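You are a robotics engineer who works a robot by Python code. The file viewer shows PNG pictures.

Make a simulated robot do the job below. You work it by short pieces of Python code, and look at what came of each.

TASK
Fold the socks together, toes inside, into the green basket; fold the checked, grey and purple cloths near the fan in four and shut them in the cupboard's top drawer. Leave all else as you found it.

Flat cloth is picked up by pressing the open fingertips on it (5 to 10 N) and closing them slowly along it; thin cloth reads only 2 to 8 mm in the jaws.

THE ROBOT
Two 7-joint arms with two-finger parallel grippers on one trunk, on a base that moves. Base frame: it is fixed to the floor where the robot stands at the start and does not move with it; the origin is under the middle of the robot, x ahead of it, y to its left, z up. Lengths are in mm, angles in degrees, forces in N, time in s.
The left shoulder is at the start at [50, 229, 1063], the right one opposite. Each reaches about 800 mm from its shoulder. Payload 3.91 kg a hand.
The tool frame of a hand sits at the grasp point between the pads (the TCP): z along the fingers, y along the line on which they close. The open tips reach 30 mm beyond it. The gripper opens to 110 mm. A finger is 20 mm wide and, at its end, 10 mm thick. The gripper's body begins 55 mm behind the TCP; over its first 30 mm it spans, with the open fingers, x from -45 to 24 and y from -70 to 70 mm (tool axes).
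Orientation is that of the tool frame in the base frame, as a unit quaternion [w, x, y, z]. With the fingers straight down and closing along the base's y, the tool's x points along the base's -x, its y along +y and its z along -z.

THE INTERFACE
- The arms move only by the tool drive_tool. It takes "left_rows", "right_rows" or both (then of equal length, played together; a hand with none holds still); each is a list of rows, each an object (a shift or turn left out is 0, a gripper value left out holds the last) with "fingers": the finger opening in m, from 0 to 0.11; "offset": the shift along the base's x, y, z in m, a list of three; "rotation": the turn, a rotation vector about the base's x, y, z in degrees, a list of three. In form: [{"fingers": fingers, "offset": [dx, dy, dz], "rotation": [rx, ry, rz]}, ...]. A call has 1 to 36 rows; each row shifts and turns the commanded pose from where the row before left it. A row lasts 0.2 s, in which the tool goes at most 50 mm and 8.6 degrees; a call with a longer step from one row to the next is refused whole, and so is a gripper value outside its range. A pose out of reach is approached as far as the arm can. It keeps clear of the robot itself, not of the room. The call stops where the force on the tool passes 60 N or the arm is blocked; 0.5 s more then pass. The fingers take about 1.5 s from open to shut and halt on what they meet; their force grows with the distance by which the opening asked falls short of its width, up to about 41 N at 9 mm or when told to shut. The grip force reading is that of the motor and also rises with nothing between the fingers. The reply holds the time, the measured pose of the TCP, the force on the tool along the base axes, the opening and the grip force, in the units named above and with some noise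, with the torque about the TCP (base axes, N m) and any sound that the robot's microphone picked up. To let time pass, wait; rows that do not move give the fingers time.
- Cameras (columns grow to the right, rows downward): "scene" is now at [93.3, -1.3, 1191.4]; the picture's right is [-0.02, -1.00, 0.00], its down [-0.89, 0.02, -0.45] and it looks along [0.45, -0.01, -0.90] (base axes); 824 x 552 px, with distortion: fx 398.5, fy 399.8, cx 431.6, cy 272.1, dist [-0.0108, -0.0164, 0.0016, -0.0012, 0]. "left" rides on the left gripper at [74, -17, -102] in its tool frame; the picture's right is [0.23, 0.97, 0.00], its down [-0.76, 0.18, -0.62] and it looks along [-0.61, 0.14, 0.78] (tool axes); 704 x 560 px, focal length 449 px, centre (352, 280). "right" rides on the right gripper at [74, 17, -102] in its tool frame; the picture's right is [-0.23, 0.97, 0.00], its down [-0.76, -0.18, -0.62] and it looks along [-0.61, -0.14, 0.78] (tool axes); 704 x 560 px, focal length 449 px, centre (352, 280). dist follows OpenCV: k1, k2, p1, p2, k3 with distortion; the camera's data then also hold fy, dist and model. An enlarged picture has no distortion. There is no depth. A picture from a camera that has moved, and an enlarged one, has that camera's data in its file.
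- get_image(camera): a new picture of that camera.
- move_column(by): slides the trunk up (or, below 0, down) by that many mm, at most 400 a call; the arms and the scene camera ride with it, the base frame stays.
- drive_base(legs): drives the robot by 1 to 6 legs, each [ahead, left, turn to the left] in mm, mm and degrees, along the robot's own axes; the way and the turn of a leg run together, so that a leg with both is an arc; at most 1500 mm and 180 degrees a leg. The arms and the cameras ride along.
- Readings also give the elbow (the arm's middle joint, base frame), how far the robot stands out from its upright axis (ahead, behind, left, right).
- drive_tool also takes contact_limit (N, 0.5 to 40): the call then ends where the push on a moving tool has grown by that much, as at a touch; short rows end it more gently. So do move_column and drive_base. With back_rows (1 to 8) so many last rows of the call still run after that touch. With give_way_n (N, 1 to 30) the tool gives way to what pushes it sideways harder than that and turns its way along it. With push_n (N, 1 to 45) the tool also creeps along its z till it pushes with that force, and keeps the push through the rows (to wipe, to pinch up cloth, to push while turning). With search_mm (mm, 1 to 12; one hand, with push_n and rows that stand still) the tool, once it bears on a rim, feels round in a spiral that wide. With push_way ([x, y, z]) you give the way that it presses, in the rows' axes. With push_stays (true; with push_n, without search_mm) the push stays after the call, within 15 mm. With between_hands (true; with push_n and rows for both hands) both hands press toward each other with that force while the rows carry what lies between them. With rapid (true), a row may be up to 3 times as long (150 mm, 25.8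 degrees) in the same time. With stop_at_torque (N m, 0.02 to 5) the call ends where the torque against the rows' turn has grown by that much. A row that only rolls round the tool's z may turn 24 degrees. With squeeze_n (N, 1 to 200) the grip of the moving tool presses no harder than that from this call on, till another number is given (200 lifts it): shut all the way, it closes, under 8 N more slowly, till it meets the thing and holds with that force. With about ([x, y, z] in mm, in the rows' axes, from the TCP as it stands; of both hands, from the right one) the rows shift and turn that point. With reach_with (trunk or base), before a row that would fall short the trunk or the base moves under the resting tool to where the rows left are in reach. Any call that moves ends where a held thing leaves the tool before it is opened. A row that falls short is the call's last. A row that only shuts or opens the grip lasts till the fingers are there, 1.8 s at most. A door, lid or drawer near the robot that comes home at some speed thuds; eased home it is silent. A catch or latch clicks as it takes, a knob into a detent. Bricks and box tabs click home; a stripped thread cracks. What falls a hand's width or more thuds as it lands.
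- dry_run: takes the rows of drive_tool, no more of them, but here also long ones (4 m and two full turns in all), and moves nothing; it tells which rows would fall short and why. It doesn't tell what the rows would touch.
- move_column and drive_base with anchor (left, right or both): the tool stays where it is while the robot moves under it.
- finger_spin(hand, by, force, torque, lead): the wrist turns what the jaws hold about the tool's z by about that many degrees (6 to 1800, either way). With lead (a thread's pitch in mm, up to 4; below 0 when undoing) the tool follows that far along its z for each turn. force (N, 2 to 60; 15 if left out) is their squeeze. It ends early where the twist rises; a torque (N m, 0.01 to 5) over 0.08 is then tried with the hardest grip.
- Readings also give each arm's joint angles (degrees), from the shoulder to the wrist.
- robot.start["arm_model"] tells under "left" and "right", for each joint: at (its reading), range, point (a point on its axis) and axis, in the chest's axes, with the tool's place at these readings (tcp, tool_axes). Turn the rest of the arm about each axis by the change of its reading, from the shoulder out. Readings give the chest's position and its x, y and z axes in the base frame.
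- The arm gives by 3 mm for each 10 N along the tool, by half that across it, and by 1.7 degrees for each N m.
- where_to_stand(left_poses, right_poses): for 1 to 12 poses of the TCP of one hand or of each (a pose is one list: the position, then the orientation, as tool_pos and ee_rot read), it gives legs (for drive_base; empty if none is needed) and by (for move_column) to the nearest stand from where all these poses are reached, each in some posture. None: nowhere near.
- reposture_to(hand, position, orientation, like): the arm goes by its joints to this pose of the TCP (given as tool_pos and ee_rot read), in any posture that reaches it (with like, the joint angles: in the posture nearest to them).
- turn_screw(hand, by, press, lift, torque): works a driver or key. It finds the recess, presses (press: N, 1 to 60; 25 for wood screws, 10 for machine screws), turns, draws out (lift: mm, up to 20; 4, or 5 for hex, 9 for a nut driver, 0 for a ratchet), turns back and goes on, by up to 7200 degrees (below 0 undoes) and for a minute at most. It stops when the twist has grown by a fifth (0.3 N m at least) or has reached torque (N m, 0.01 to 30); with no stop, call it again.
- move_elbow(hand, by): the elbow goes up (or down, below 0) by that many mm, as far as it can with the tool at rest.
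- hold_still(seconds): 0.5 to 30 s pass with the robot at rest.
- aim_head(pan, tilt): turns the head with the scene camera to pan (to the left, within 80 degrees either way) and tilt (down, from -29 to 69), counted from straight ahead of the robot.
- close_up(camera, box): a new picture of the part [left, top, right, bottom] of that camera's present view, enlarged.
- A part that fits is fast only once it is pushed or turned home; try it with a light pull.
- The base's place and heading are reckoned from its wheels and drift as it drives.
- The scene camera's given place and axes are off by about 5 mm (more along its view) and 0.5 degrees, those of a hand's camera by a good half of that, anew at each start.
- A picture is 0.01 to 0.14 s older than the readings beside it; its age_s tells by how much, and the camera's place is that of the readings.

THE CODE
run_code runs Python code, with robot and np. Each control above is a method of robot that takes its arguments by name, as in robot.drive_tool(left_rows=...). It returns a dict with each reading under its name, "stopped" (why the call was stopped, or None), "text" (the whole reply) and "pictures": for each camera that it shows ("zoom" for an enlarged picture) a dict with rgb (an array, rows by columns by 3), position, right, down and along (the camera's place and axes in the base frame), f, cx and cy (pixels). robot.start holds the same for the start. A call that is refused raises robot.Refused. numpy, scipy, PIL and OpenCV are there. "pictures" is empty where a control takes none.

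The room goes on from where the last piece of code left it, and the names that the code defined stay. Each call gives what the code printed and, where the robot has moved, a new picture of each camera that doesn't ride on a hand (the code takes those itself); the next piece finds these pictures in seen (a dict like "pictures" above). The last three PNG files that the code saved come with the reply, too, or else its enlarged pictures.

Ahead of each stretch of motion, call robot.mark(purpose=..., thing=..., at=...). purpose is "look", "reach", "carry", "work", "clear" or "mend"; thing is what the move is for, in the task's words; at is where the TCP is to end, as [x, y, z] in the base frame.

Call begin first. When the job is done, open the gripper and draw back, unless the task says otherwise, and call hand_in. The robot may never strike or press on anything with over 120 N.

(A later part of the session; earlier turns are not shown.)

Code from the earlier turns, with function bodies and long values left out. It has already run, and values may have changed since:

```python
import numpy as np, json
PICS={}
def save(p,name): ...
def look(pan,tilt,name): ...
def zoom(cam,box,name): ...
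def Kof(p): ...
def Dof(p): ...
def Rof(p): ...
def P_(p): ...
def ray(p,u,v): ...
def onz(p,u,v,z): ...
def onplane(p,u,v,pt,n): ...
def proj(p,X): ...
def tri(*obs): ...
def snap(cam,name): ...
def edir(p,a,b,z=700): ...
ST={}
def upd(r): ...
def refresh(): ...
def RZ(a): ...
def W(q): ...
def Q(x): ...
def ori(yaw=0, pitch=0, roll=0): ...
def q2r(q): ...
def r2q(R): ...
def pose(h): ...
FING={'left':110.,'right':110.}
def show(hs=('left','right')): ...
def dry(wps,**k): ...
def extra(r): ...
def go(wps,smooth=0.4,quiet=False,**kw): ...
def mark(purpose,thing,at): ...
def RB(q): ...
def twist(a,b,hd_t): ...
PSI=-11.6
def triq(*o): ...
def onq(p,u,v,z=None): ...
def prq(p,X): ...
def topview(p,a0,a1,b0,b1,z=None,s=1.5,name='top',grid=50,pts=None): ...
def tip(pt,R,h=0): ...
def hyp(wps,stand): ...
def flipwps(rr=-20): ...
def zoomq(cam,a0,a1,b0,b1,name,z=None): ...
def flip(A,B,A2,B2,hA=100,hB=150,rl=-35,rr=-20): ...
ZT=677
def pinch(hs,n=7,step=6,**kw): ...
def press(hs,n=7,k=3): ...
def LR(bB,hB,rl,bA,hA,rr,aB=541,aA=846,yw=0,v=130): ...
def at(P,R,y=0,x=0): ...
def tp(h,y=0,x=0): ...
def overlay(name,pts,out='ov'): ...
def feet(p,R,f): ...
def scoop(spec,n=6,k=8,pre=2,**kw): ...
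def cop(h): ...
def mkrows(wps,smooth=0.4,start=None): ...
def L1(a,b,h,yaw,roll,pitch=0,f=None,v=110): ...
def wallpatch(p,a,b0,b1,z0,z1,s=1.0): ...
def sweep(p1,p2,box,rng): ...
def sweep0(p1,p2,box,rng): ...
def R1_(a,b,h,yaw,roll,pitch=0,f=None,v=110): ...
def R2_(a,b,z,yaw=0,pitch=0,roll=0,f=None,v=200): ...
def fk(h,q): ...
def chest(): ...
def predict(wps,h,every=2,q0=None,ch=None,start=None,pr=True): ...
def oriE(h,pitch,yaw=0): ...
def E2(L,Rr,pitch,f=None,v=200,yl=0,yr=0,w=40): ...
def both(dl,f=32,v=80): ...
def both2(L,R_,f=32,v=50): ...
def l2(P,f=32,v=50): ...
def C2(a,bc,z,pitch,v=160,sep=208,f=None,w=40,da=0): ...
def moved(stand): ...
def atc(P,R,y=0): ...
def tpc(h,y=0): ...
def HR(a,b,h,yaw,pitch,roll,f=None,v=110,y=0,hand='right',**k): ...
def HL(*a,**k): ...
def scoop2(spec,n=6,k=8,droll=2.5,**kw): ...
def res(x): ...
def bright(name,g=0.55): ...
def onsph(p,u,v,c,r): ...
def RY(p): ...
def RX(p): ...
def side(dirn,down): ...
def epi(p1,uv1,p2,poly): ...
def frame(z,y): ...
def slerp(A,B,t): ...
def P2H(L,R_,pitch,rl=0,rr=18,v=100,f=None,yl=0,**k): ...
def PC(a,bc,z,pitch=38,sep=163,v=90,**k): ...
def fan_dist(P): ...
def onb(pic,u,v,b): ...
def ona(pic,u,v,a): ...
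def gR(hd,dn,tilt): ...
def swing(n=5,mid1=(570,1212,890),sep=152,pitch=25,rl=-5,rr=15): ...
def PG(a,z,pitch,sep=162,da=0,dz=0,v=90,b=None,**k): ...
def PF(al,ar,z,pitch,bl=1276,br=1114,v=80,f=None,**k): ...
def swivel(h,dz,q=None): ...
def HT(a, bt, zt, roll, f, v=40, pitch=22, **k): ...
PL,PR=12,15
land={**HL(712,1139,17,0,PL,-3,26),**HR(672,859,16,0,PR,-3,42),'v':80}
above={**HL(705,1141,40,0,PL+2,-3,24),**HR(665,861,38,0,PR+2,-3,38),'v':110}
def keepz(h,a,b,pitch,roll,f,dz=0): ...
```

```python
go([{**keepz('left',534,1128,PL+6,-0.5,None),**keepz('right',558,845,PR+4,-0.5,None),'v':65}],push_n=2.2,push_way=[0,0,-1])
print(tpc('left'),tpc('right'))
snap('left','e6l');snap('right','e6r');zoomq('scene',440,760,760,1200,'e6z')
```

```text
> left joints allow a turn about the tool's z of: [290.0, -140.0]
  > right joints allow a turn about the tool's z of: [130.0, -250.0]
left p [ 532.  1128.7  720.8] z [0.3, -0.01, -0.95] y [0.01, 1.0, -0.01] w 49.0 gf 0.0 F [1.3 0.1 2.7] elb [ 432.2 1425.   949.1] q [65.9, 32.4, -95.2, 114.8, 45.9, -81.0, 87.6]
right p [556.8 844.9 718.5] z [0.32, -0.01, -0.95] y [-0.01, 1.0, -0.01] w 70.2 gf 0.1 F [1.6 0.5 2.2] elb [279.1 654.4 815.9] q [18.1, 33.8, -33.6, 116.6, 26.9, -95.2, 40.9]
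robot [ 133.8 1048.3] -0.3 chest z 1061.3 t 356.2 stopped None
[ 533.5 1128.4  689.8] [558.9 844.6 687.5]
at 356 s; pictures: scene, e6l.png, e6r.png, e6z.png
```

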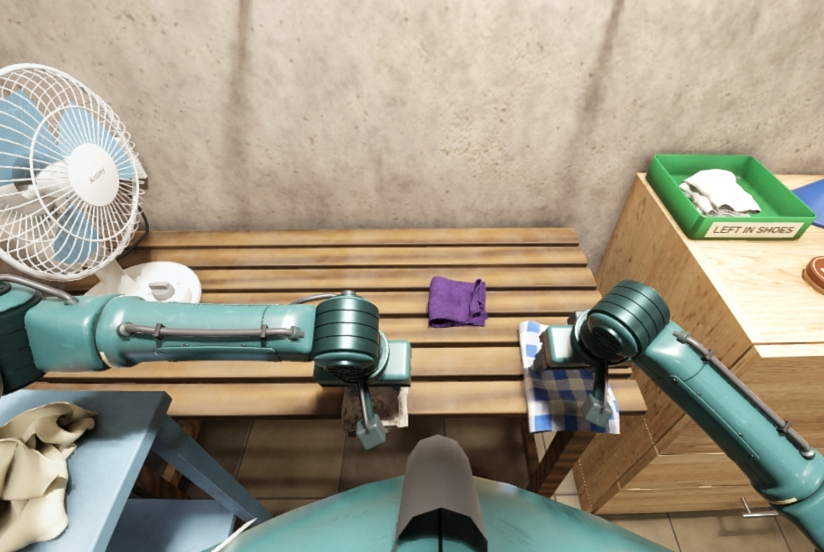

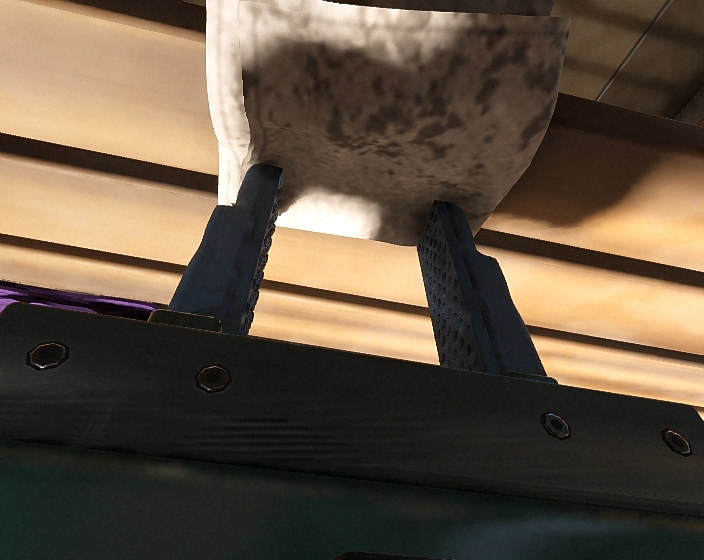

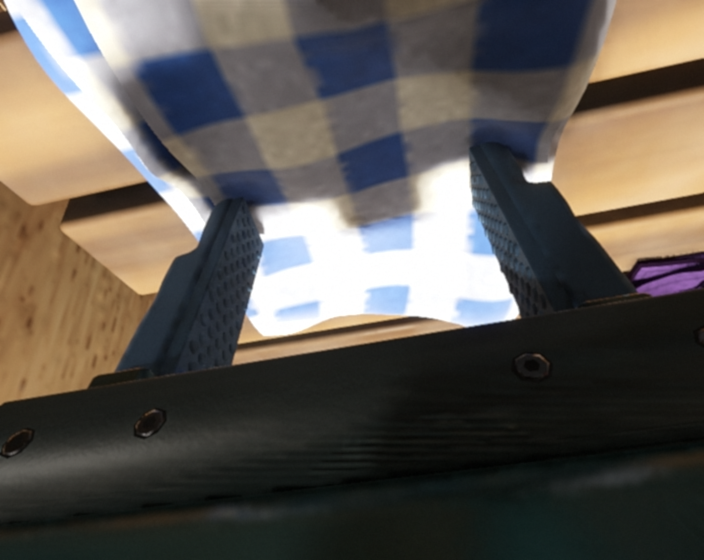

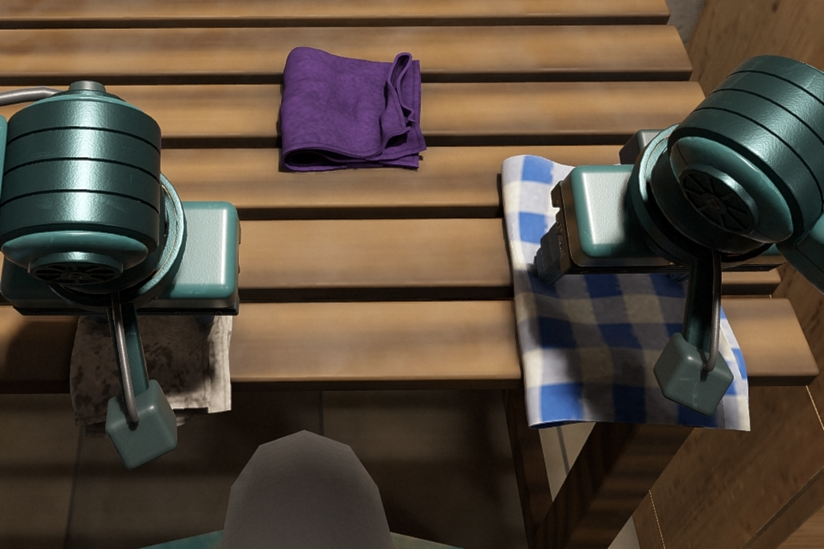

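```python
up={**HL(536,1130,45,0,19,0,48),**HR(566,850,50,0,19,0,62),'v':90}
mid={**HL(540,1185,100,0,26,0,48),**HR(650,950,62,0,16,-2,40),'v':150}
hov={**HL(540,1225,120,0,30,0,48),**HR(703,1014,40,0,14,-3,26),'v':130}
seq=[up,mid,hov]
dry(seq+[HR(706,1014,8,0,13,-3),HR(528,996,6,0,18,0)]);predict(seq,'left',4)
mark('reach','purple cloth, to smooth and slide it',[704,1015,754])
go(seq)
snap('right','e7r');topview('e7r',620,780,920,1080,692,4.5,'e7rt',grid=20);zoomq('scene',440,600,760,1200,'e7z')
```

```text
dry 23 rows: every row is in reach
l 0 tcp [ 532. 1129.  724.] elb [ 433. 1425.  950.] wr [ 474. 1131.  905.] q [ 66.  33. -95. 115.  46. -81.  88.] err 0
l 4 tcp [ 534. 1145.  772.] elb [ 431. 1442.  974.] wr [ 466. 1145.  949.] q [ 71.  36. -92. 122.  48. -86.  88.] err 0
l 8 tcp [ 534. 1191.  814.] elb [ 403. 1488. 1000.] wr [ 449. 1191.  984.] q [ 74.  47. -91. 131.  47. -86.  86.] err 0
l 12 tcp [ 532. 1225.  831.] elb [ 372. 1518. 1013.] wr [ 437. 1225.  996.] q [ 75.  55. -90. 136.  46. -84.  84.] err 0
  > left joints allow a turn about the tool's z of: [280.0, -140.0]
  > right joints allow a turn about the tool's z of: [150.0, -230.0]
left p [ 532.3 1224.3  830.7] z [0.5, -0.0, -0.87] y [0.0, 1.0, -0.0] w 49.0 gf 0.1 F [ 0.1 -0.2 -0.3] elb [ 372.4 1518.  1009.8] q [75.1, 55.0, -89.4, 135.8, 46.0, -83.9, 83.2]
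right p [ 703.1 1016.1  754.4] z [0.25, -0.05, -0.97] y [0.0, 1.0, -0.05] w 27.2 gf 0.0 F [ 0.3 -0.4  0.2] elb [430.7 836.7 875. ] q [50.7, -1.0, -44.5, 66.7, 21.8, -96.2, 39.7]
robot [ 133.8 1048.3] -0.3 chest z 1060.0 t 359.3 stopped None
at 359 s; pictures: scene, e7r.png, e7rt.png, e7z.png
```

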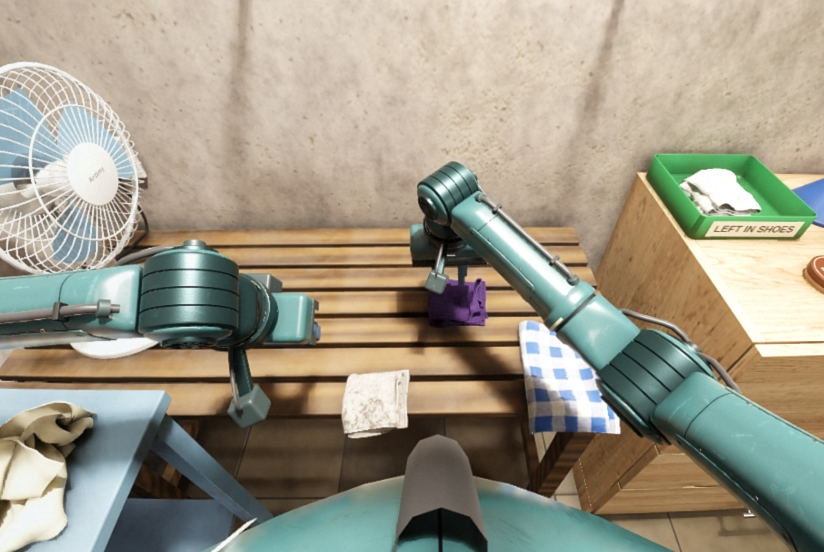

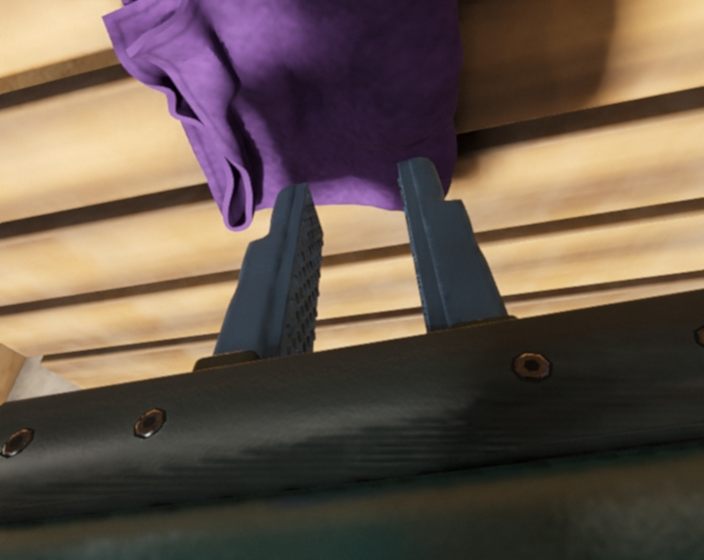

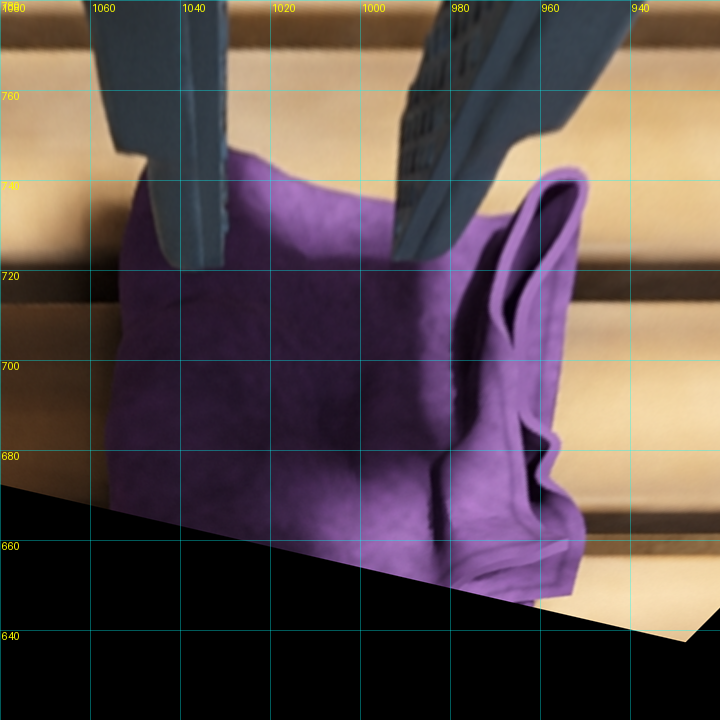

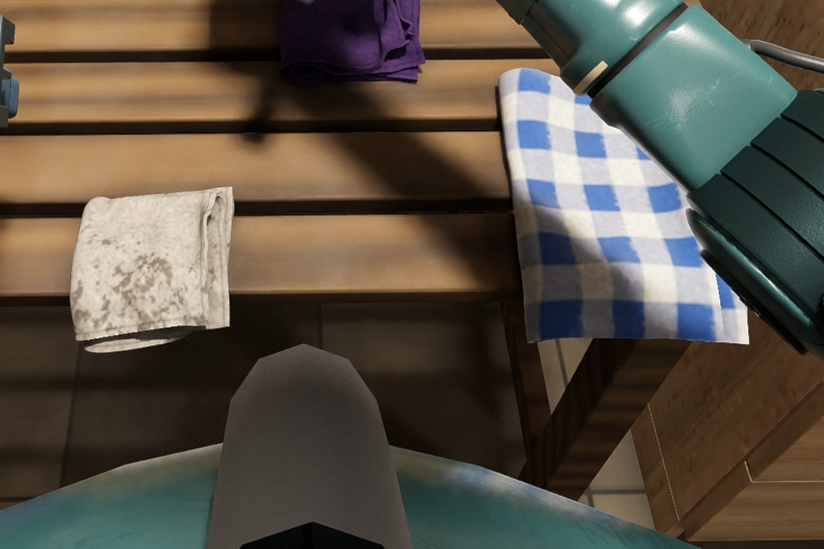

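```python
go([HR(704,1016,11,0,14,-3,28,v=70)],quiet=True)
press(['right'],3,4)
mark('work','purple cloth, smooth the raised edge',[704,998,721])
go([{**keepz('right',704,998,14,-0.5,64),'T':1.3}],push_n=3,push_way=[0,0,-1])
print(tpc('right',32),tpc('right',-32))
snap('right','e8r');zoomq('scene',600,790,900,1120,'e8z')
```

```text
> right joints allow a turn about the tool's z of: [150.0, -230.0]
  > right joints allow a turn about the tool's z of: [150.0, -230.0]
right p [ 704.5 1017.2  722.3] z [0.24, -0.05, -0.97] y [0.0, 1.0, -0.05] w 27.2 gf 0.1 F [0.1 0.  1.9] elb [425.4 841.7 869.2] q [49.2, -1.8, -45.1, 62.2, 21.0, -91.5, 39.1]
robot [ 133.8 1048.3] -0.3 chest z 1060.0 t 361.6 stopped None
  > right joints allow a turn about the tool's z of: [150.0, -230.0]
right p [703.7 999.5 720.9] z [0.24, -0.01, -0.97] y [0.0, 1.0, -0.01] w 62.5 gf 0.1 F [0.3 1.8 3.5] elb [420.  824.2 861.1] q [47.4, 1.3, -43.2, 65.8, 22.7, -91.3, 37.7]
robot [ 133.8 1048.4] -0.2 chest z 1060.0 t 363.8 stopped None
[ 703.2 1031.2  689.5] [703.  967.2 690.2]
at 364 s; pictures: scene, e8r.png, e8z.png
```

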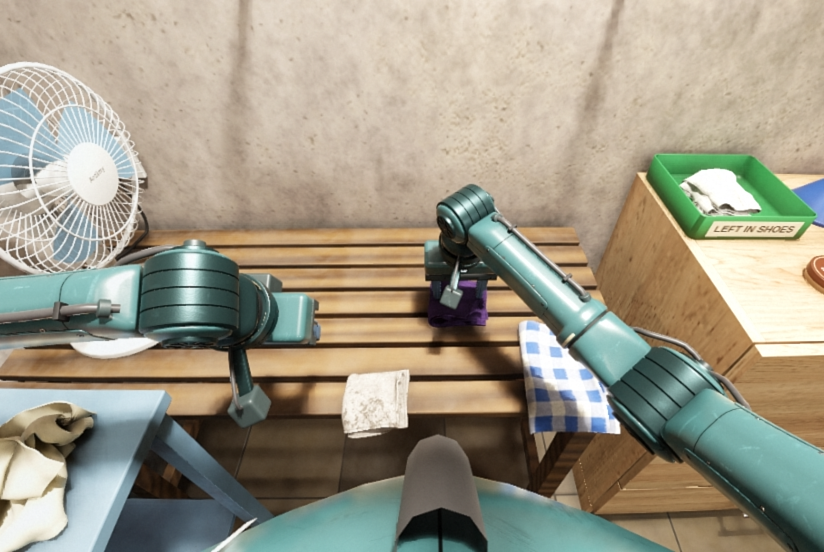

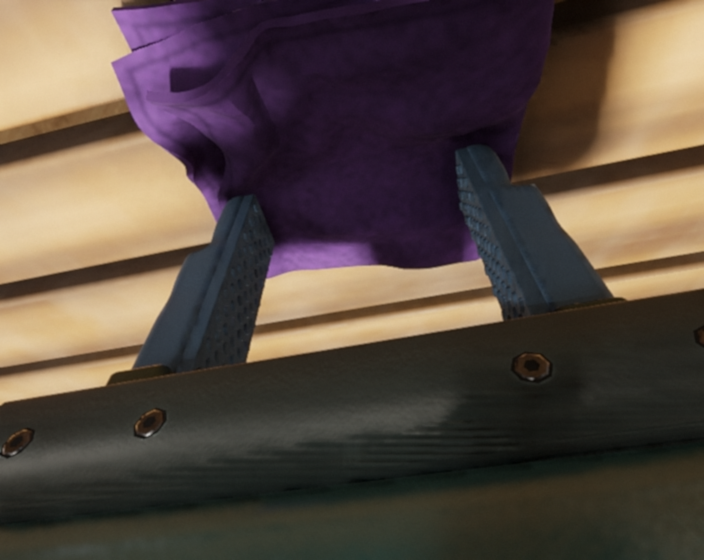

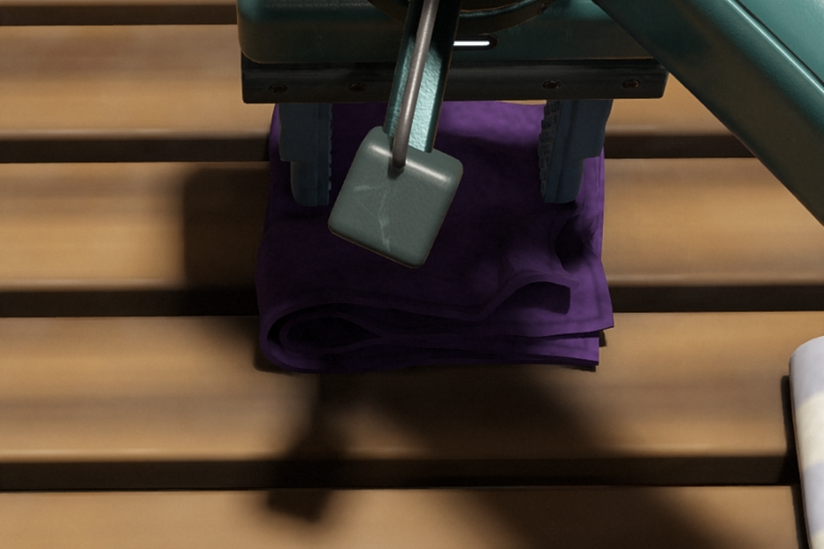

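```python
mark('carry','purple cloth, slide to the table edge',[526,998,720])
go([{**keepz('right',528,998,19,-0.5,None),'v':70}],push_n=2.2,push_way=[0,0,-1])
snap('right','e9r')
mark('clear','purple cloth',[520,985,790])
go([HR(528,998,45,0,20,0,None,v=80),HR(525,975,90,10,30,0,None,v=130)])
zoomq('scene',440,680,760,1200,'e9z')
```

```text
> right joints allow a turn about the tool's z of: [60.0, -300.0]
right p [526.1 996.7 720.5] z [0.32, -0.01, -0.95] y [-0.0, 1.0, -0.01] w 62.5 gf 0.1 F [1.4 0.4 2.3] elb [315.5 765.1 784.9] q [23.7, 12.7, -50.2, 112.5, 12.1, -106.0, 53.0]
robot [ 133.8 1048.3] -0.3 chest z 1060.0 t 367.2 stopped None
  > right joints allow a turn about the tool's z of: [80.0, -310.0]
right p [516.8 973.7 803.1] z [0.5, 0.09, -0.86] y [-0.18, 0.98, 0.0] w 62.8 gf 0.0 F [ 0.3 -0.   0.2] elb [322.2 727.5 799. ] q [25.8, 19.6, -47.8, 130.4, 14.2, -108.0, 46.3]
robot [ 133.8 1048.3] -0.3 chest z 1060.0 t 369.0 stopped None
at 369 s; pictures: scene, e9r.png, e9z.png
```

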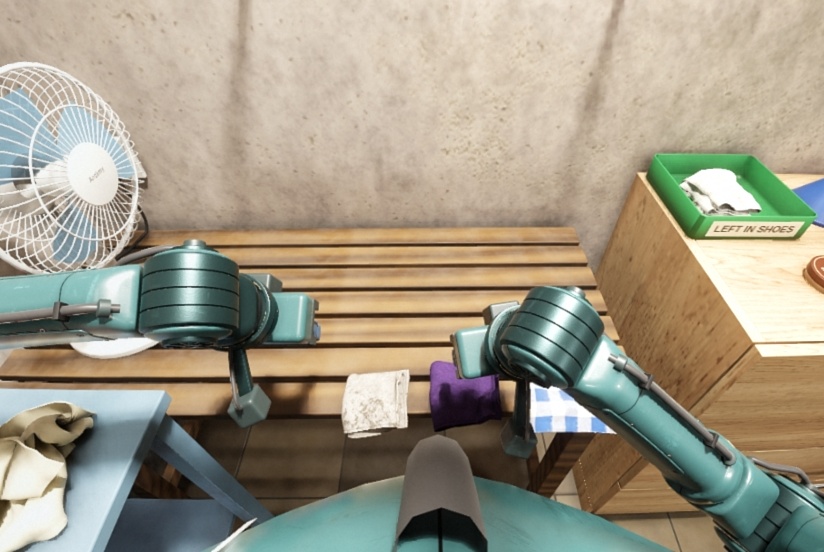

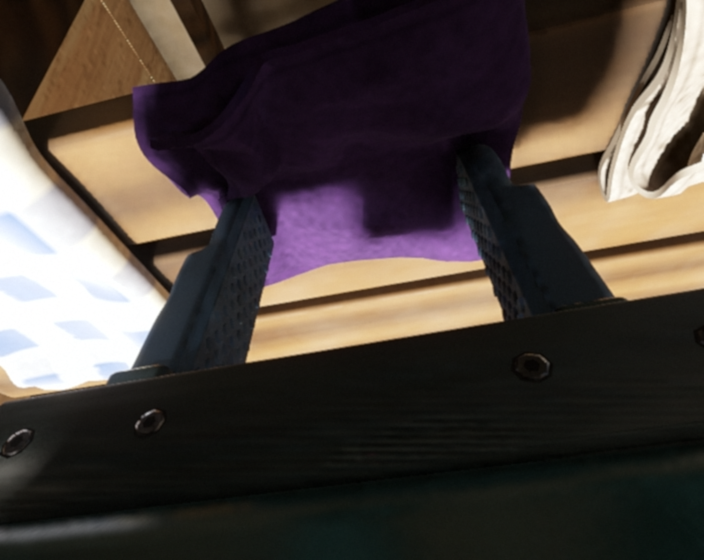

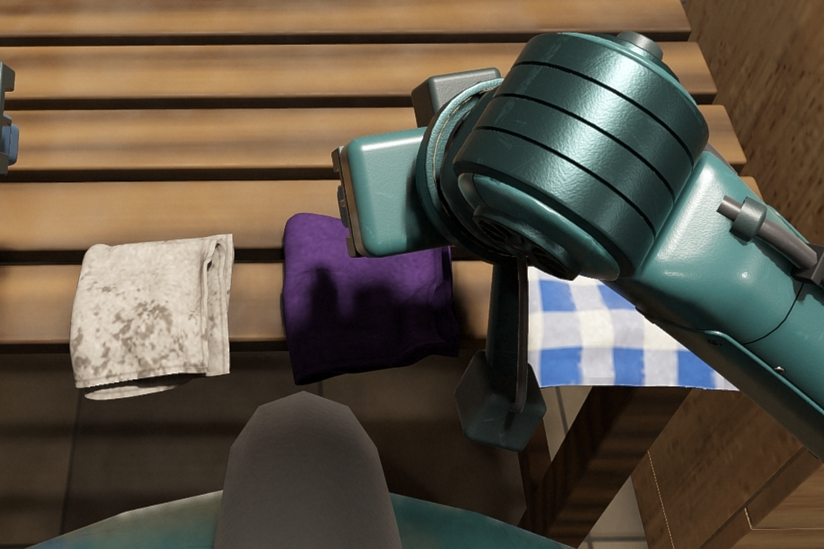

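```python
print(ST['stands out'],ST['trunk travel left (down, up)'])
def reach_test(stand,zc,poses,h='right',q0=None,pr=True):
    """stand=(a,b,hd); poses: list of (tcp,R) visited in order from the present posture"""
    st,(c,Rc)=moved(stand); dz=zc-c[2]; c=c+[0,0,dz]
    for k in st: st[k][0]=st[k][0]+[0,0,dz]
    wps=[{h:(p,R,None),'v':200} for p,R in poses]
    return predict(wps,h,4,q0=q0,ch=(c,Rc),start={h:st[h]},pr=pr)
Rh=oriE('right',70)
poses=[(np.array([330,450,500.]),oriE('right',60,-10)),(np.array([380,285,445.]),Rh),(np.array([457,285,420.]),Rh),(np.array([160,285,420.]),Rh)]
o=reach_test((-75,840,0),800,poses)
```

```text
[420.0, 300.0, 530.0, 390.0] [-280.0, 223.0]
r 0 tcp [309. 759. 542.] elb [115. 512. 541.] wr [214. 744. 706.] q [  26.   21.  -48.  131.   14. -108.   45.] err 0
r 4 tcp [316. 650. 527.] elb [ 79. 400. 597.] wr [199. 664. 676.] q [ 24.  46. -50. 137.  13. -95.  26.] err 0
r 8 tcp [324. 533. 511.] elb [ 17. 320. 700.] wr [180. 563. 631.] q [ 17.  72. -53. 135.   0. -68.  15.] err 0
r 12 tcp [343. 407. 486.] elb [-11. 301. 772.] wr [176. 429. 573.] q [  9.  87. -56. 117. -32. -40.  30.] err 0
r 16 tcp [404. 287. 438.] elb [  8. 315. 709.] wr [225. 287. 503.] q [  14.   75.  -56.   76. -102.  -23.   94.] err 0
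r 20 tcp [357. 285. 420.] elb [ -8. 311. 720.] wr [178. 285. 485.] q [  5.  78. -56.  79. -99. -31.  92.] err 0
r 24 tcp [199. 285. 420.] elb [-23. 300. 782.] wr [ 21. 285. 485.] q [-14.  90. -68.  91. -89. -62.  89.] err 0
r 26 tcp [160. 285. 420.] elb [-24. 300. 785.] wr [-19. 285. 485.] q [-18.  91. -71.  92. -89. -69.  89.] err 0
at 369 s; pictures: none, as the robot has not moved
```

```python
leg=twist(-75,840,0);print(leg)
mark('reach',"cupboard's top drawer",[308,765,803])
r=upd(robot.drive_base(legs=[leg]));extra(r);show()
upd(robot.aim_head(pan=-42,tilt=50))
snap('scene','f0')
```

```text
[-208.29298916312555, -208.87005374431916, 0.3000000000000007]
left p [ 324.1 1020.9  830.7] z [0.5, 0.0, -0.87] y [-0.0, 1.0, 0.0] w 49.0 gf 0.0 F [-0.3  0.5 -0.2] elb [ 163.  1313.8 1010. ] q [75.1, 54.9, -89.4, 135.7, 46.0, -84.0, 83.3]
right p [309.7 770.  802.6] z [0.49, 0.1, -0.86] y [-0.18, 0.98, 0.01] w 62.8 gf 0.1 F [0.3 0.1 0.2] elb [116.1 523.1 798.1] q [25.8, 19.6, -47.8, 130.2, 14.2, -108.0, 46.4]
robot [-78.3 842.1] -0.1 chest z 1060.1 t 371.7 stopped None
at 373 s; pictures: scene, f0.png
```

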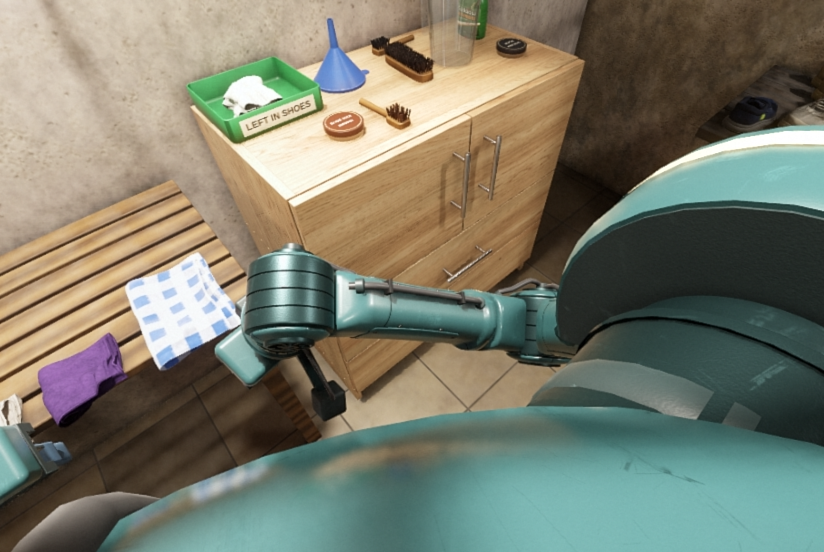

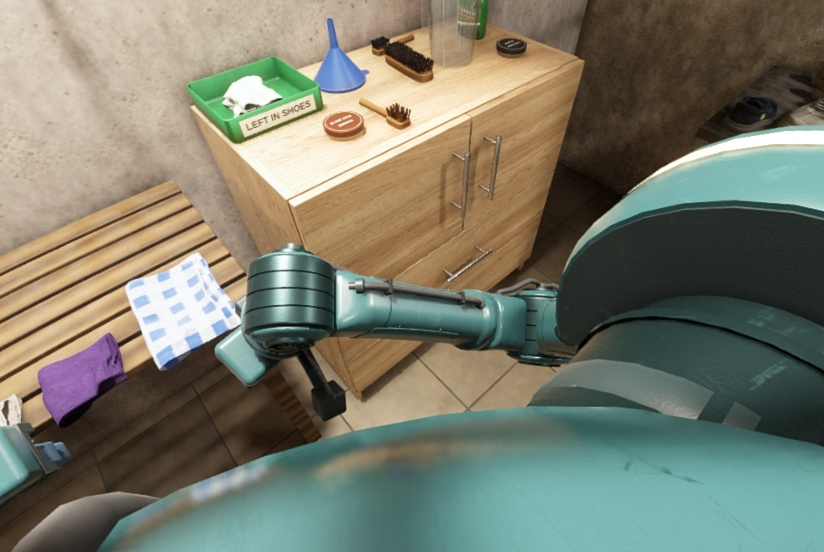

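```python
zoom('scene',[420,225,520,305],'f0z')
def FK(h,q,ch=None):
    c,Rc=ch or chest(); P,Rr,pts,ax=fk(h,np.array(q,float)); return Rc.apply(P)+c,Rc*Rr,[Rc.apply(x)+c for x in pts]
qa=np.array(ST['left_joint angles']);qb=np.array([-8,10,-5,108,5,-80,5.])
for t in np.linspace(0,1,7):
    P,R,pts=FK('left',qa+(qb-qa)*t); print(round(t,2),'tip',(P+R.apply([0,0,30])).round(),'elb',pts[3].round(),'wr',pts[5].round(),'z',R.apply([0,0,1]).round(2))
```

```text
0.0 tip [ 339. 1020.  804.] elb [ 164. 1313. 1010.] wr [ 229. 1020.  995.] z [ 0.5  0.  -0.9]
0.17 tip [366. 967. 806.] elb [ 174. 1286.  957.] wr [244. 995. 987.] z [ 0.6 -0.1 -0.8]
0.33 tip [390. 934. 804.] elb [ 165. 1256.  899.] wr [260. 982. 976.] z [ 0.6 -0.2 -0.8]
0.5 tip [411. 931. 789.] elb [ 136. 1225.  843.] wr [277. 984. 955.] z [ 0.6 -0.2 -0.8]
0.67 tip [421. 961. 745.] elb [  87. 1192.  797.] wr [ 290. 1004.  917.] z [ 0.6 -0.2 -0.8]
0.83 tip [ 399. 1018.  670.] elb [  25. 1158.  766.] wr [ 285. 1040.  858.] z [ 0.5 -0.1 -0.8]
1.0 tip [ 322. 1091.  574.] elb [ -47. 1123.  755.] wr [ 250. 1085.  782.] z [ 0.3  0.  -0.9]
at 373 s; pictures: f0z.png
```

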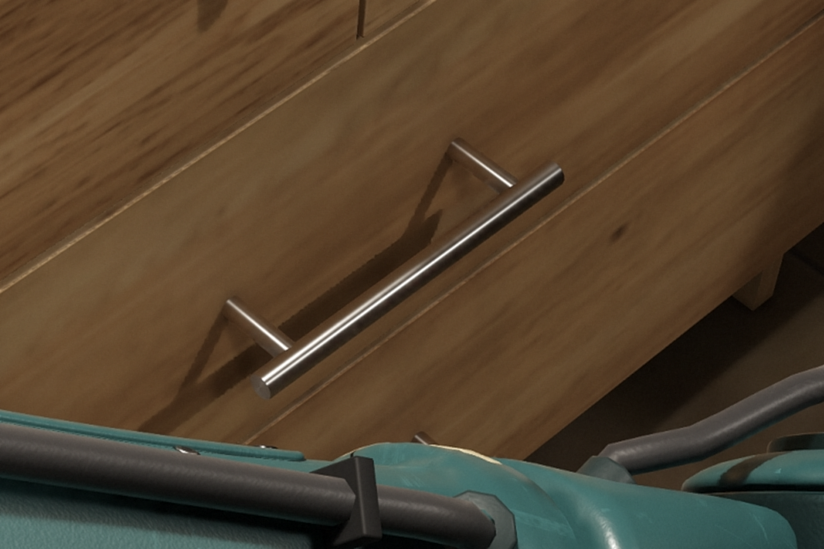

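```python
def quat(R): x,y,z,w=(RZ(PSI)*R).as_quat(); return [float(w),float(x),float(y),float(z)]
print(quat(pose('left')[1]),ST['left_ee_rot'])
P,R,pts=FK('left',qb)
mark('clear','left arm, tucked in before the trunk sinks',P)
r=upd(robot.reposture_to(hand='left',position=[float(x) for x in W(P)],orientation=quat(R),like=qb.tolist()));extra(r);show(['left'])
print(ST['stands out'])
```

```text
[0.25798465036994095, 0.0969942290150553, 0.9609428256027644, -0.024998512632746217] [0.258, 0.097, 0.961, -0.025]
left p [ 311.9 1090.2  602.6] z [0.33, 0.03, -0.94] y [0.04, 1.0, 0.04] w 49.0 gf 0.0 F [ 0.2  0.2 -0.1] elb [ -48.2 1124.2  755. ] q [-8.0, 10.2, -5.2, 108.1, 5.2, -80.1, 5.4]
robot [-78.5 841.8] -0.1 chest z 1060.1 t 376.6 stopped None
[410.0, 300.0, 340.0, 390.0]
at 377 s; pictures: scene
```

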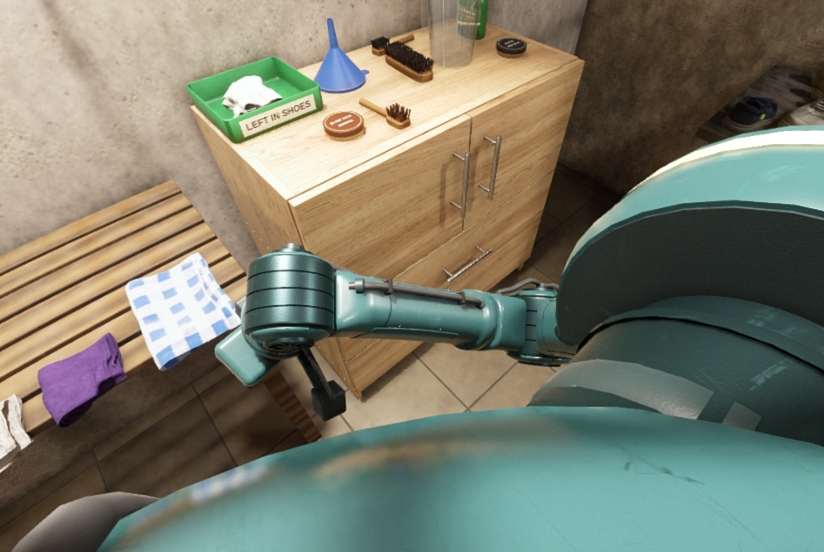

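```python
mark('reach',"cupboard's top drawer",[310,770,553])
r=upd(robot.move_column(by=-250));extra(r);show()
p=snap('scene','f1'); print(prq(p,[[465,265,415]]))
u,v=prq(p,[[470,265,415]])[0]; zoom('scene',[int(u-65),int(v-50),int(u+65),int(v+50)],'f1z')
```

```text
left p [ 312.4 1089.8  353.1] z [0.33, 0.03, -0.94] y [0.04, 1.0, 0.04] w 49.0 gf 0.0 F [-0.1  0.1  0.1] elb [ -47.2 1124.6  504. ] q [-7.9, 10.2, -5.3, 108.2, 5.1, -80.3, 5.5]
right p [309.4 769.7 553.7] z [0.49, 0.1, -0.86] y [-0.18, 0.98, 0.01] w 62.8 gf 0.1 F [ 0.4 -0.   0.3] elb [117.1 523.3 548.1] q [26.0, 19.5, -47.7, 130.4, 14.3, -108.3, 46.5]
robot [-78.5 841.8] -0.1 chest z 809.5 t 380.1 stopped None
[[471.9 188.6]]
at 380 s; pictures: scene, f1.png, f1z.png
```

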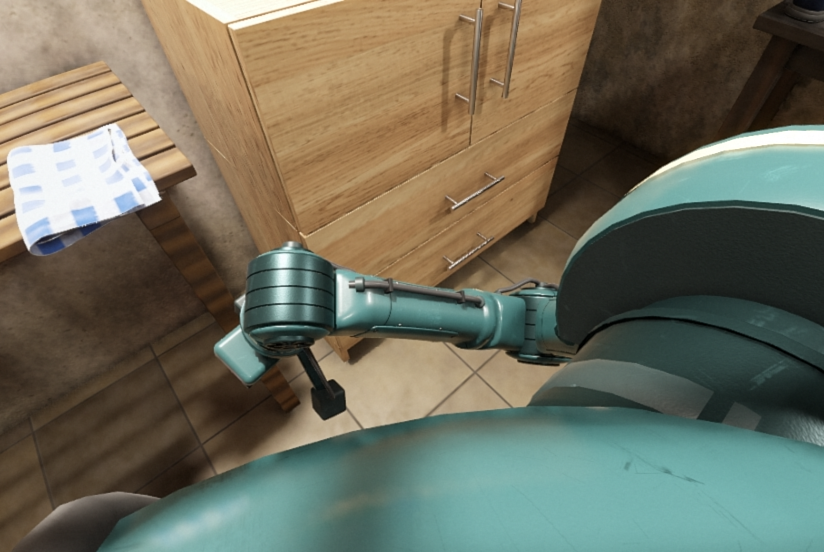

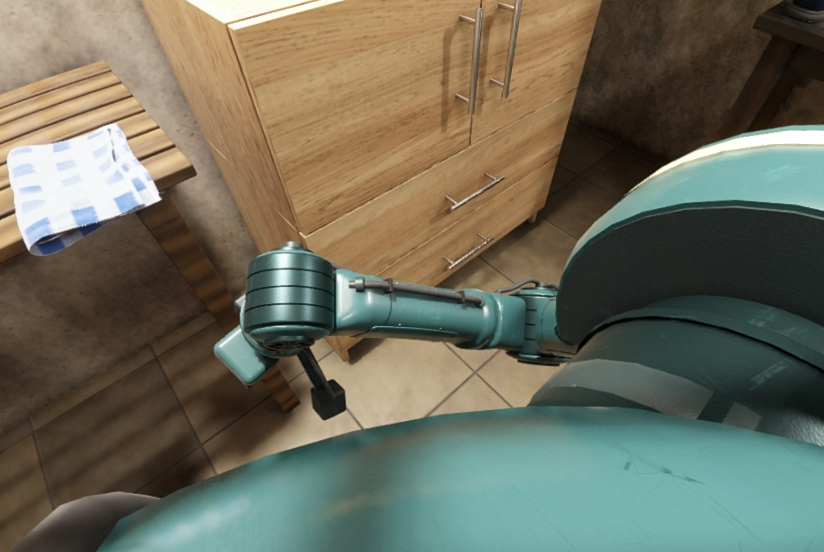

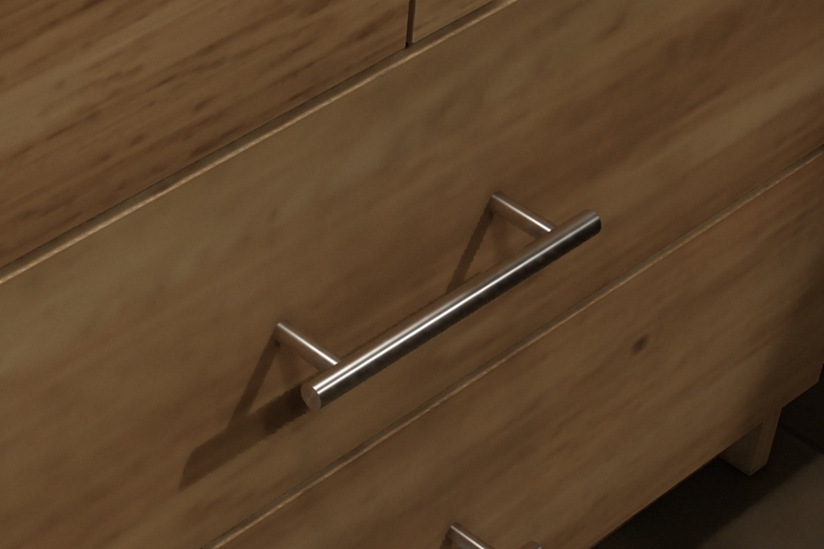

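```python
print('bar L',triq(('f0z',262,388),('f1z',312,397)))
print('bar R',triq(('f0z',556,173),('f1z',593,221)))
print('post L',triq(('f0z',231,307),('f1z',282,333)))
print('post R',triq(('f0z',456,148),('f1z',497,202)))
print('door gap bottom',triq(('f0z',360,38),('f1z',409,46)))
print('knot',triq(('f0z',617,234),('f1z',639,345)))
print('door TL',triq(('f0',292,206),('f1',232,30)))
print('foot',triq(('f0z',754,309),('f1z',752,475)))
for af in(503,510):
    print(af,[ona('f1',*uv,af).round() for uv in[(303,238),(577,88),(470,146),(559,155),(346,349)]], ona('f1z',500,360,af).round(),ona('f1z',230,535,af).round(),ona('f1z',820,150,af).round(),ona('f1z',0,278,af).round(),ona('f1z',510,0,af).round())
```

```text
bar L (array([474.1, 313.8, 379.8]), [0.0, 0.0])
bar R (array([474.5, 146.3, 380.9]), [0.2, 0.2])
post L (array([514.7, 291.8, 375.2]), [0.2, 0.2])
post R (array([512.9, 165.2, 379.1]), [0.3, 0.3])
door gap bottom (array([515.9, 227.1, 480.4]), [0.2, 0.2])
knot (array([515.3,  32. , 224.1]), [0.3, 0.3])
door TL (array([514.2, 630.7, 796. ]), [0.1, 0.1])
foot (array([ 538.3, -156.7,   -0.9]), [0.7, 0.7])
503 [array([503., 634., 486.]), array([ 503., -143.,  493.]), array([503., 240., 490.]), array([ 503., -146.,  297.]), array([503., 624., 103.])] [503. 160. 294.] [503. 330. 293.] [503. -77. 298.] [503. 439. 487.] [503. 185. 489.]
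510 [array([510., 632., 479.]), array([ 510., -156.,  486.]), array([510., 232., 483.]), array([ 510., -159.,  288.]), array([510., 622.,  91.])] [510. 151. 285.] [510. 324. 283.] [510. -89. 288.] [510. 434. 481.] [510. 176. 482.]
at 380 s; pictures: none, as the robot has not moved
```

```python
RH=RY(66)*RX(-14)*ori(90); zh=RH.apply([0,0,1]); print(zh.round(2),RH.apply([0,1,0]).round(2))
BAR=np.array([474.,258,379])
def HG(d,f=None,v=150,da=0,**k): return {'right':(BAR+[da,0,0]-zh*d,RH,f),'v':v,**k}
Rm=slerp(pose('right')[1],RH,0.55)
seq=[{'right':(np.array([335,500,490.]),Rm,45),'v':200},HG(85,34,v=200),HG(8,34),HG(8,None,da=-150),HG(8,None,da=-300)]
dry(seq);predict(seq,'right',3);
```

```text
[ 0.9 -0.2 -0.4] [-0.4  0.  -0.9]
dry 28 rows: every row is in reach
r 0 tcp [310. 759. 551.] elb [114. 513. 551.] wr [215. 744. 715.] q [  26.   22.  -48.  131.   15. -108.   45.] err 0
r 3 tcp [320. 655. 527.] elb [ 75. 413. 594.] wr [211. 666. 682.] q [ 22.  43. -46. 134.  15. -95.  32.] err 0
r 6 tcp [331. 541. 500.] elb [ 22. 338. 673.] wr [204. 574. 637.] q [ 14.  65. -45. 131.   9. -73.  23.] err 0
r 9 tcp [355. 431. 466.] elb [ -1. 316. 722.] wr [210. 476. 579.] q [  8.  76. -47. 116.  -6. -50.  22.] err 0
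r 12 tcp [386. 323. 428.] elb [ -4. 321. 705.] wr [224. 371. 515.] q [  5.  73. -45.  91. -34. -30.  30.] err 0
r 15 tcp [444. 266. 392.] elb [ 30. 364. 632.] wr [276. 312. 467.] q [ 12.  55. -36.  61. -74. -11.  48.] err 0
r 18 tcp [403. 260. 382.] elb [  0. 355. 638.] wr [235. 306. 457.] q [  3.  58. -32.  65. -82. -14.  57.] err 0
r 21 tcp [315. 260. 382.] elb [-46. 328. 687.] wr [146. 306. 457.] q [-17.  68. -29.  78. -79. -28.  64.] err 0
r 24 tcp [226. 260. 382.] elb [-60. 314. 734.] wr [ 58. 306. 457.] q [-36.  77. -30.  86. -79. -45.  72.] err 0
r 27 tcp [167. 260. 382.] elb [-61. 310. 752.] wr [ -2. 306. 457.] q [-45.  80. -33.  88. -80. -56.  77.] err 0
at 380 s; pictures: scene
```

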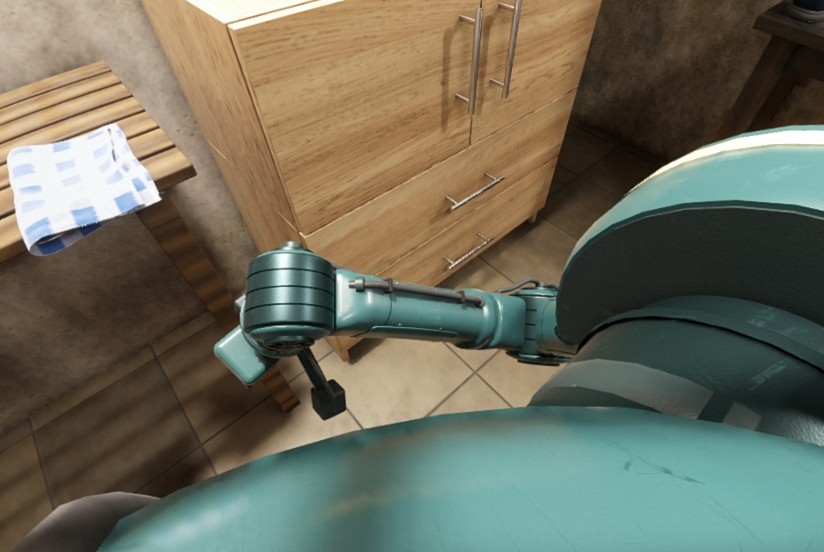

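```python
mark('reach',"top drawer's handle",BAR-zh*8)
go(seq[:2])
p=snap('right','f2r');overlay('f2r',[[474,314,379.5],[474,146,380.5],[514,292,377],[513,165,379]],'ov');snap('scene','f2')
```

```text
> right joints allow a turn about the tool's z of: [330.0, -230.0]
right p [398.2 278.8 411.8] z [0.89, -0.25, -0.39] y [-0.41, 0.0, -0.91] w 34.8 gf 0.1 F [0.3 0.4 0.1] elb [ -3.  333.2 675.8] q [3.0, 66.8, -39.3, 77.1, -57.6, -21.6, 41.2]
robot [-78.5 841.8] -0.1 chest z 809.5 t 383.7 stopped None
at 384 s; pictures: scene, f2r.png, ov.png, f2.png
```

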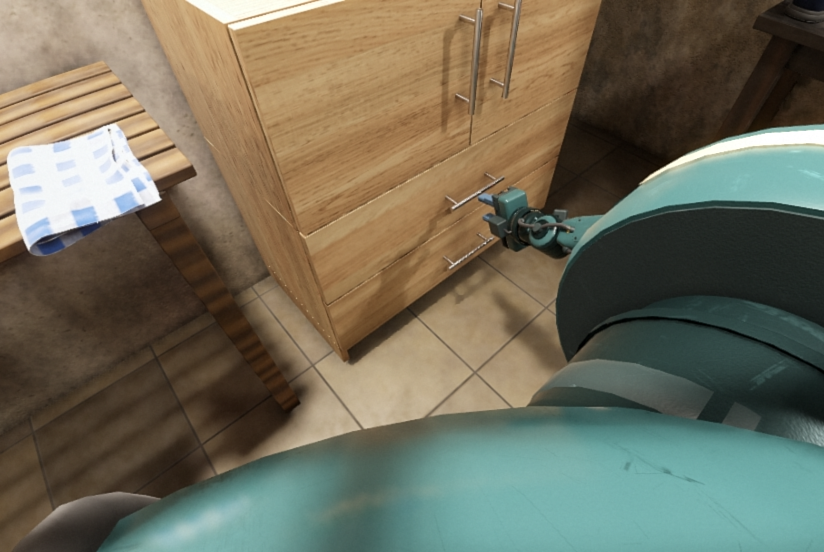

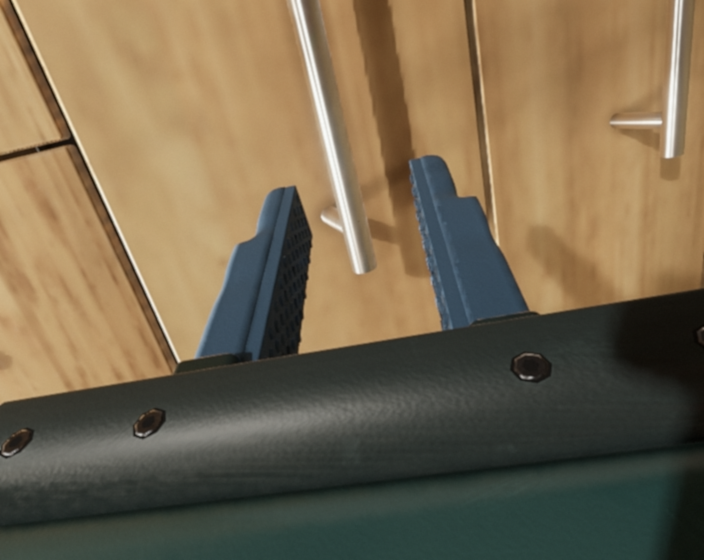

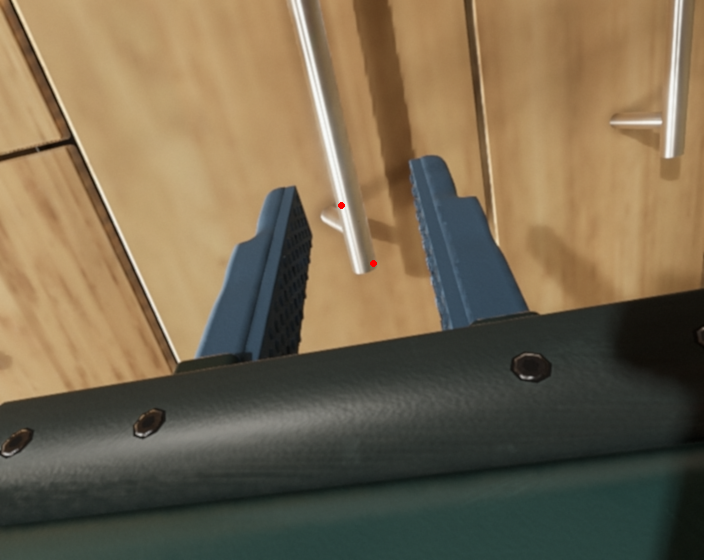

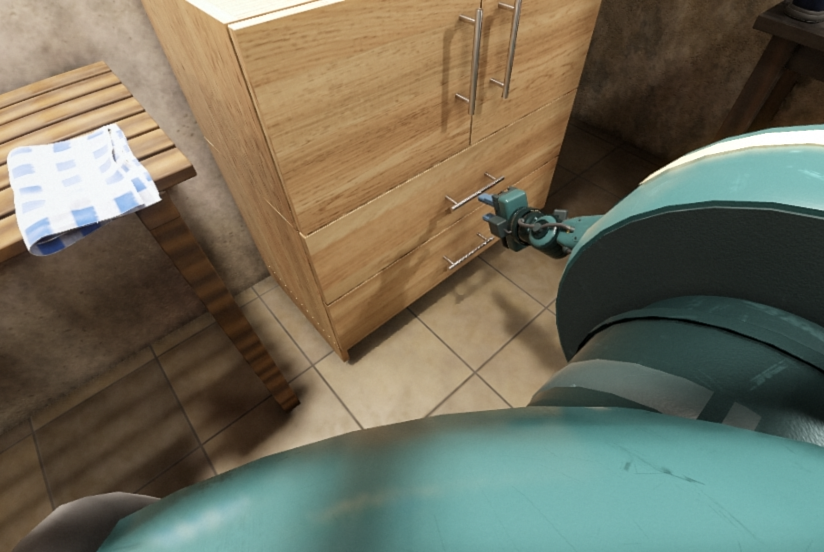

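```python
print('bar L',triq(('f1z',312,397),('f2r',365,270)),triq(('f0z',262,388),('f1z',312,397),('f2r',365,270)))
print('post L',triq(('f1z',282,333),('f2r',327,215)))
print('door gap',triq(('f1z',409,46),('f2r',75,142)))
zoom('scene',[440,165,540,250],'f2z')
print(prq(PICS['f2z'],[tp('right',17.4,0),tp('right',-17.4,0)]))
overlay('f2z',feet(*pose('right'),34.8),'ov')
# bar line from hand cam on plane a
for a in(466,470,474): print(a,ona('f2r',365,270,a).round(1),ona('f2r',304,3,a).round(1))
```

```text
bar L (array([472.2, 315.7, 383.9]), [1.3, 1.3]) (array([472.1, 315.8, 383.8]), [0.3, 1.2, 1.4])
post L (array([509.8, 295.7, 384.5]), [3.2, 3.2])
door gap (array([511.2, 231.2, 485.3]), [1.1, 1.1])
[[375.8 303.5]
 [354.  207.7]]
466 [466.  312.2 387. ] [466.  203.7 386.8]
470 [470.  313.9 385.7] [470.  203.1 385.5]
474 [474.  315.6 384.5] [474.  202.5 384.3]
at 384 s; pictures: f2z.png, ov.png
```

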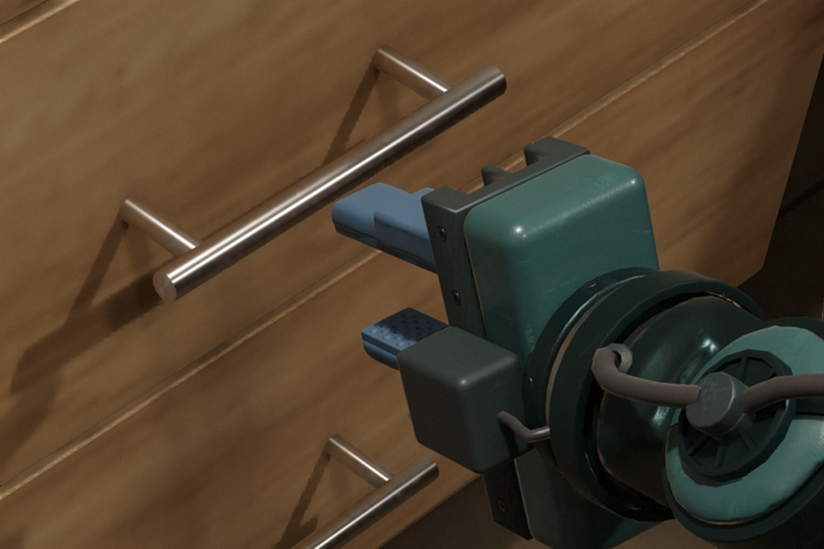

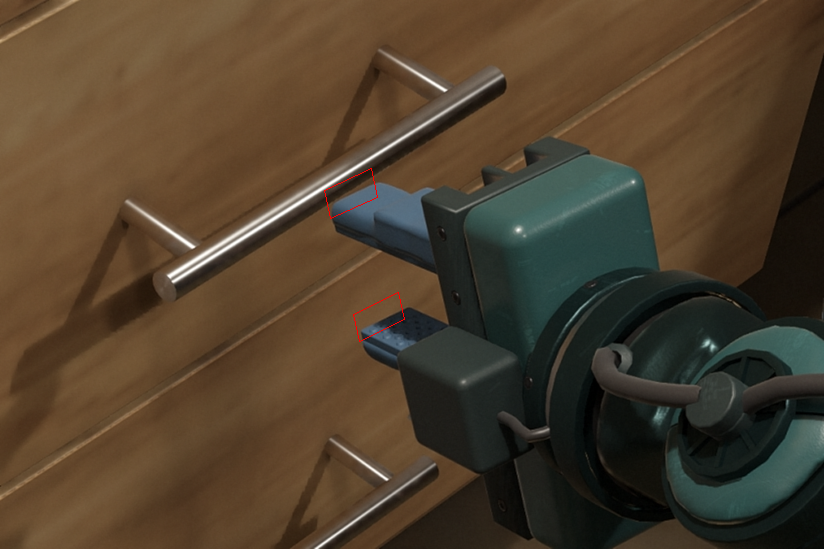

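```python
print(triq(('f2z',165-6,287-17),('f2r',365,270)),triq(('f2z',128-6,209-17),('f2r',327,215)))
for a in(470,475,480): print(a,ona('f2z',165-6,287-17,a).round(1),ona('f2z',497-6,81-17,a).round(1))
```

```text
(array([475.8, 315.5, 385.1]), [1.3, 1.3]) (array([515.2, 295.3, 385.6]), [0.3, 0.3])
470 [470.  321.4 394. ] [470.  157.  395.2]
475 [475.  316.3 387.9] [475.  150.1 389.1]
480 [480.  311.2 381.7] [480.  143.1 383. ]
at 384 s; pictures: none, as the robot has not moved
```

```python
BAR=np.array([476.,258,384.5])
go([HG(40,30,v=90),HG(9,28,v=55)])
snap('right','f3r')
r=upd(robot.drive_tool(right_rows=[{'fingers':0.0}]));extra(r);FING['right']=0.;show(['right'])
```

```text
> right joints allow a turn about the tool's z of: [100.0, -290.0]
right p [468.5 260.5 387.8] z [0.89, -0.24, -0.39] y [-0.41, -0.0, -0.91] w 28.8 gf 0.1 F [0.2 0.1 0.2] elb [ 59.5 375.7 629. ] q [20.8, 52.4, -41.8, 51.4, -95.3, -9.6, 69.4]
robot [-78.5 841.8] -0.1 chest z 810.4 t 385.7 stopped None
  > right joints allow a turn about the tool's z of: [100.0, -290.0]
right p [468.8 260.5 388.9] z [0.89, -0.24, -0.39] y [-0.4, -0.0, -0.92] w 11.8 gf 40.6 F [0.9 0.8 2.4] elb [ 59.5 375.7 629. ] q [20.8, 52.4, -41.8, 51.5, -95.1, -9.6, 69.4]
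robot [-78.5 841.8] -0.1 chest z 810.5 t 386.4 stopped None
at 386 s; pictures: scene, f3r.png
```

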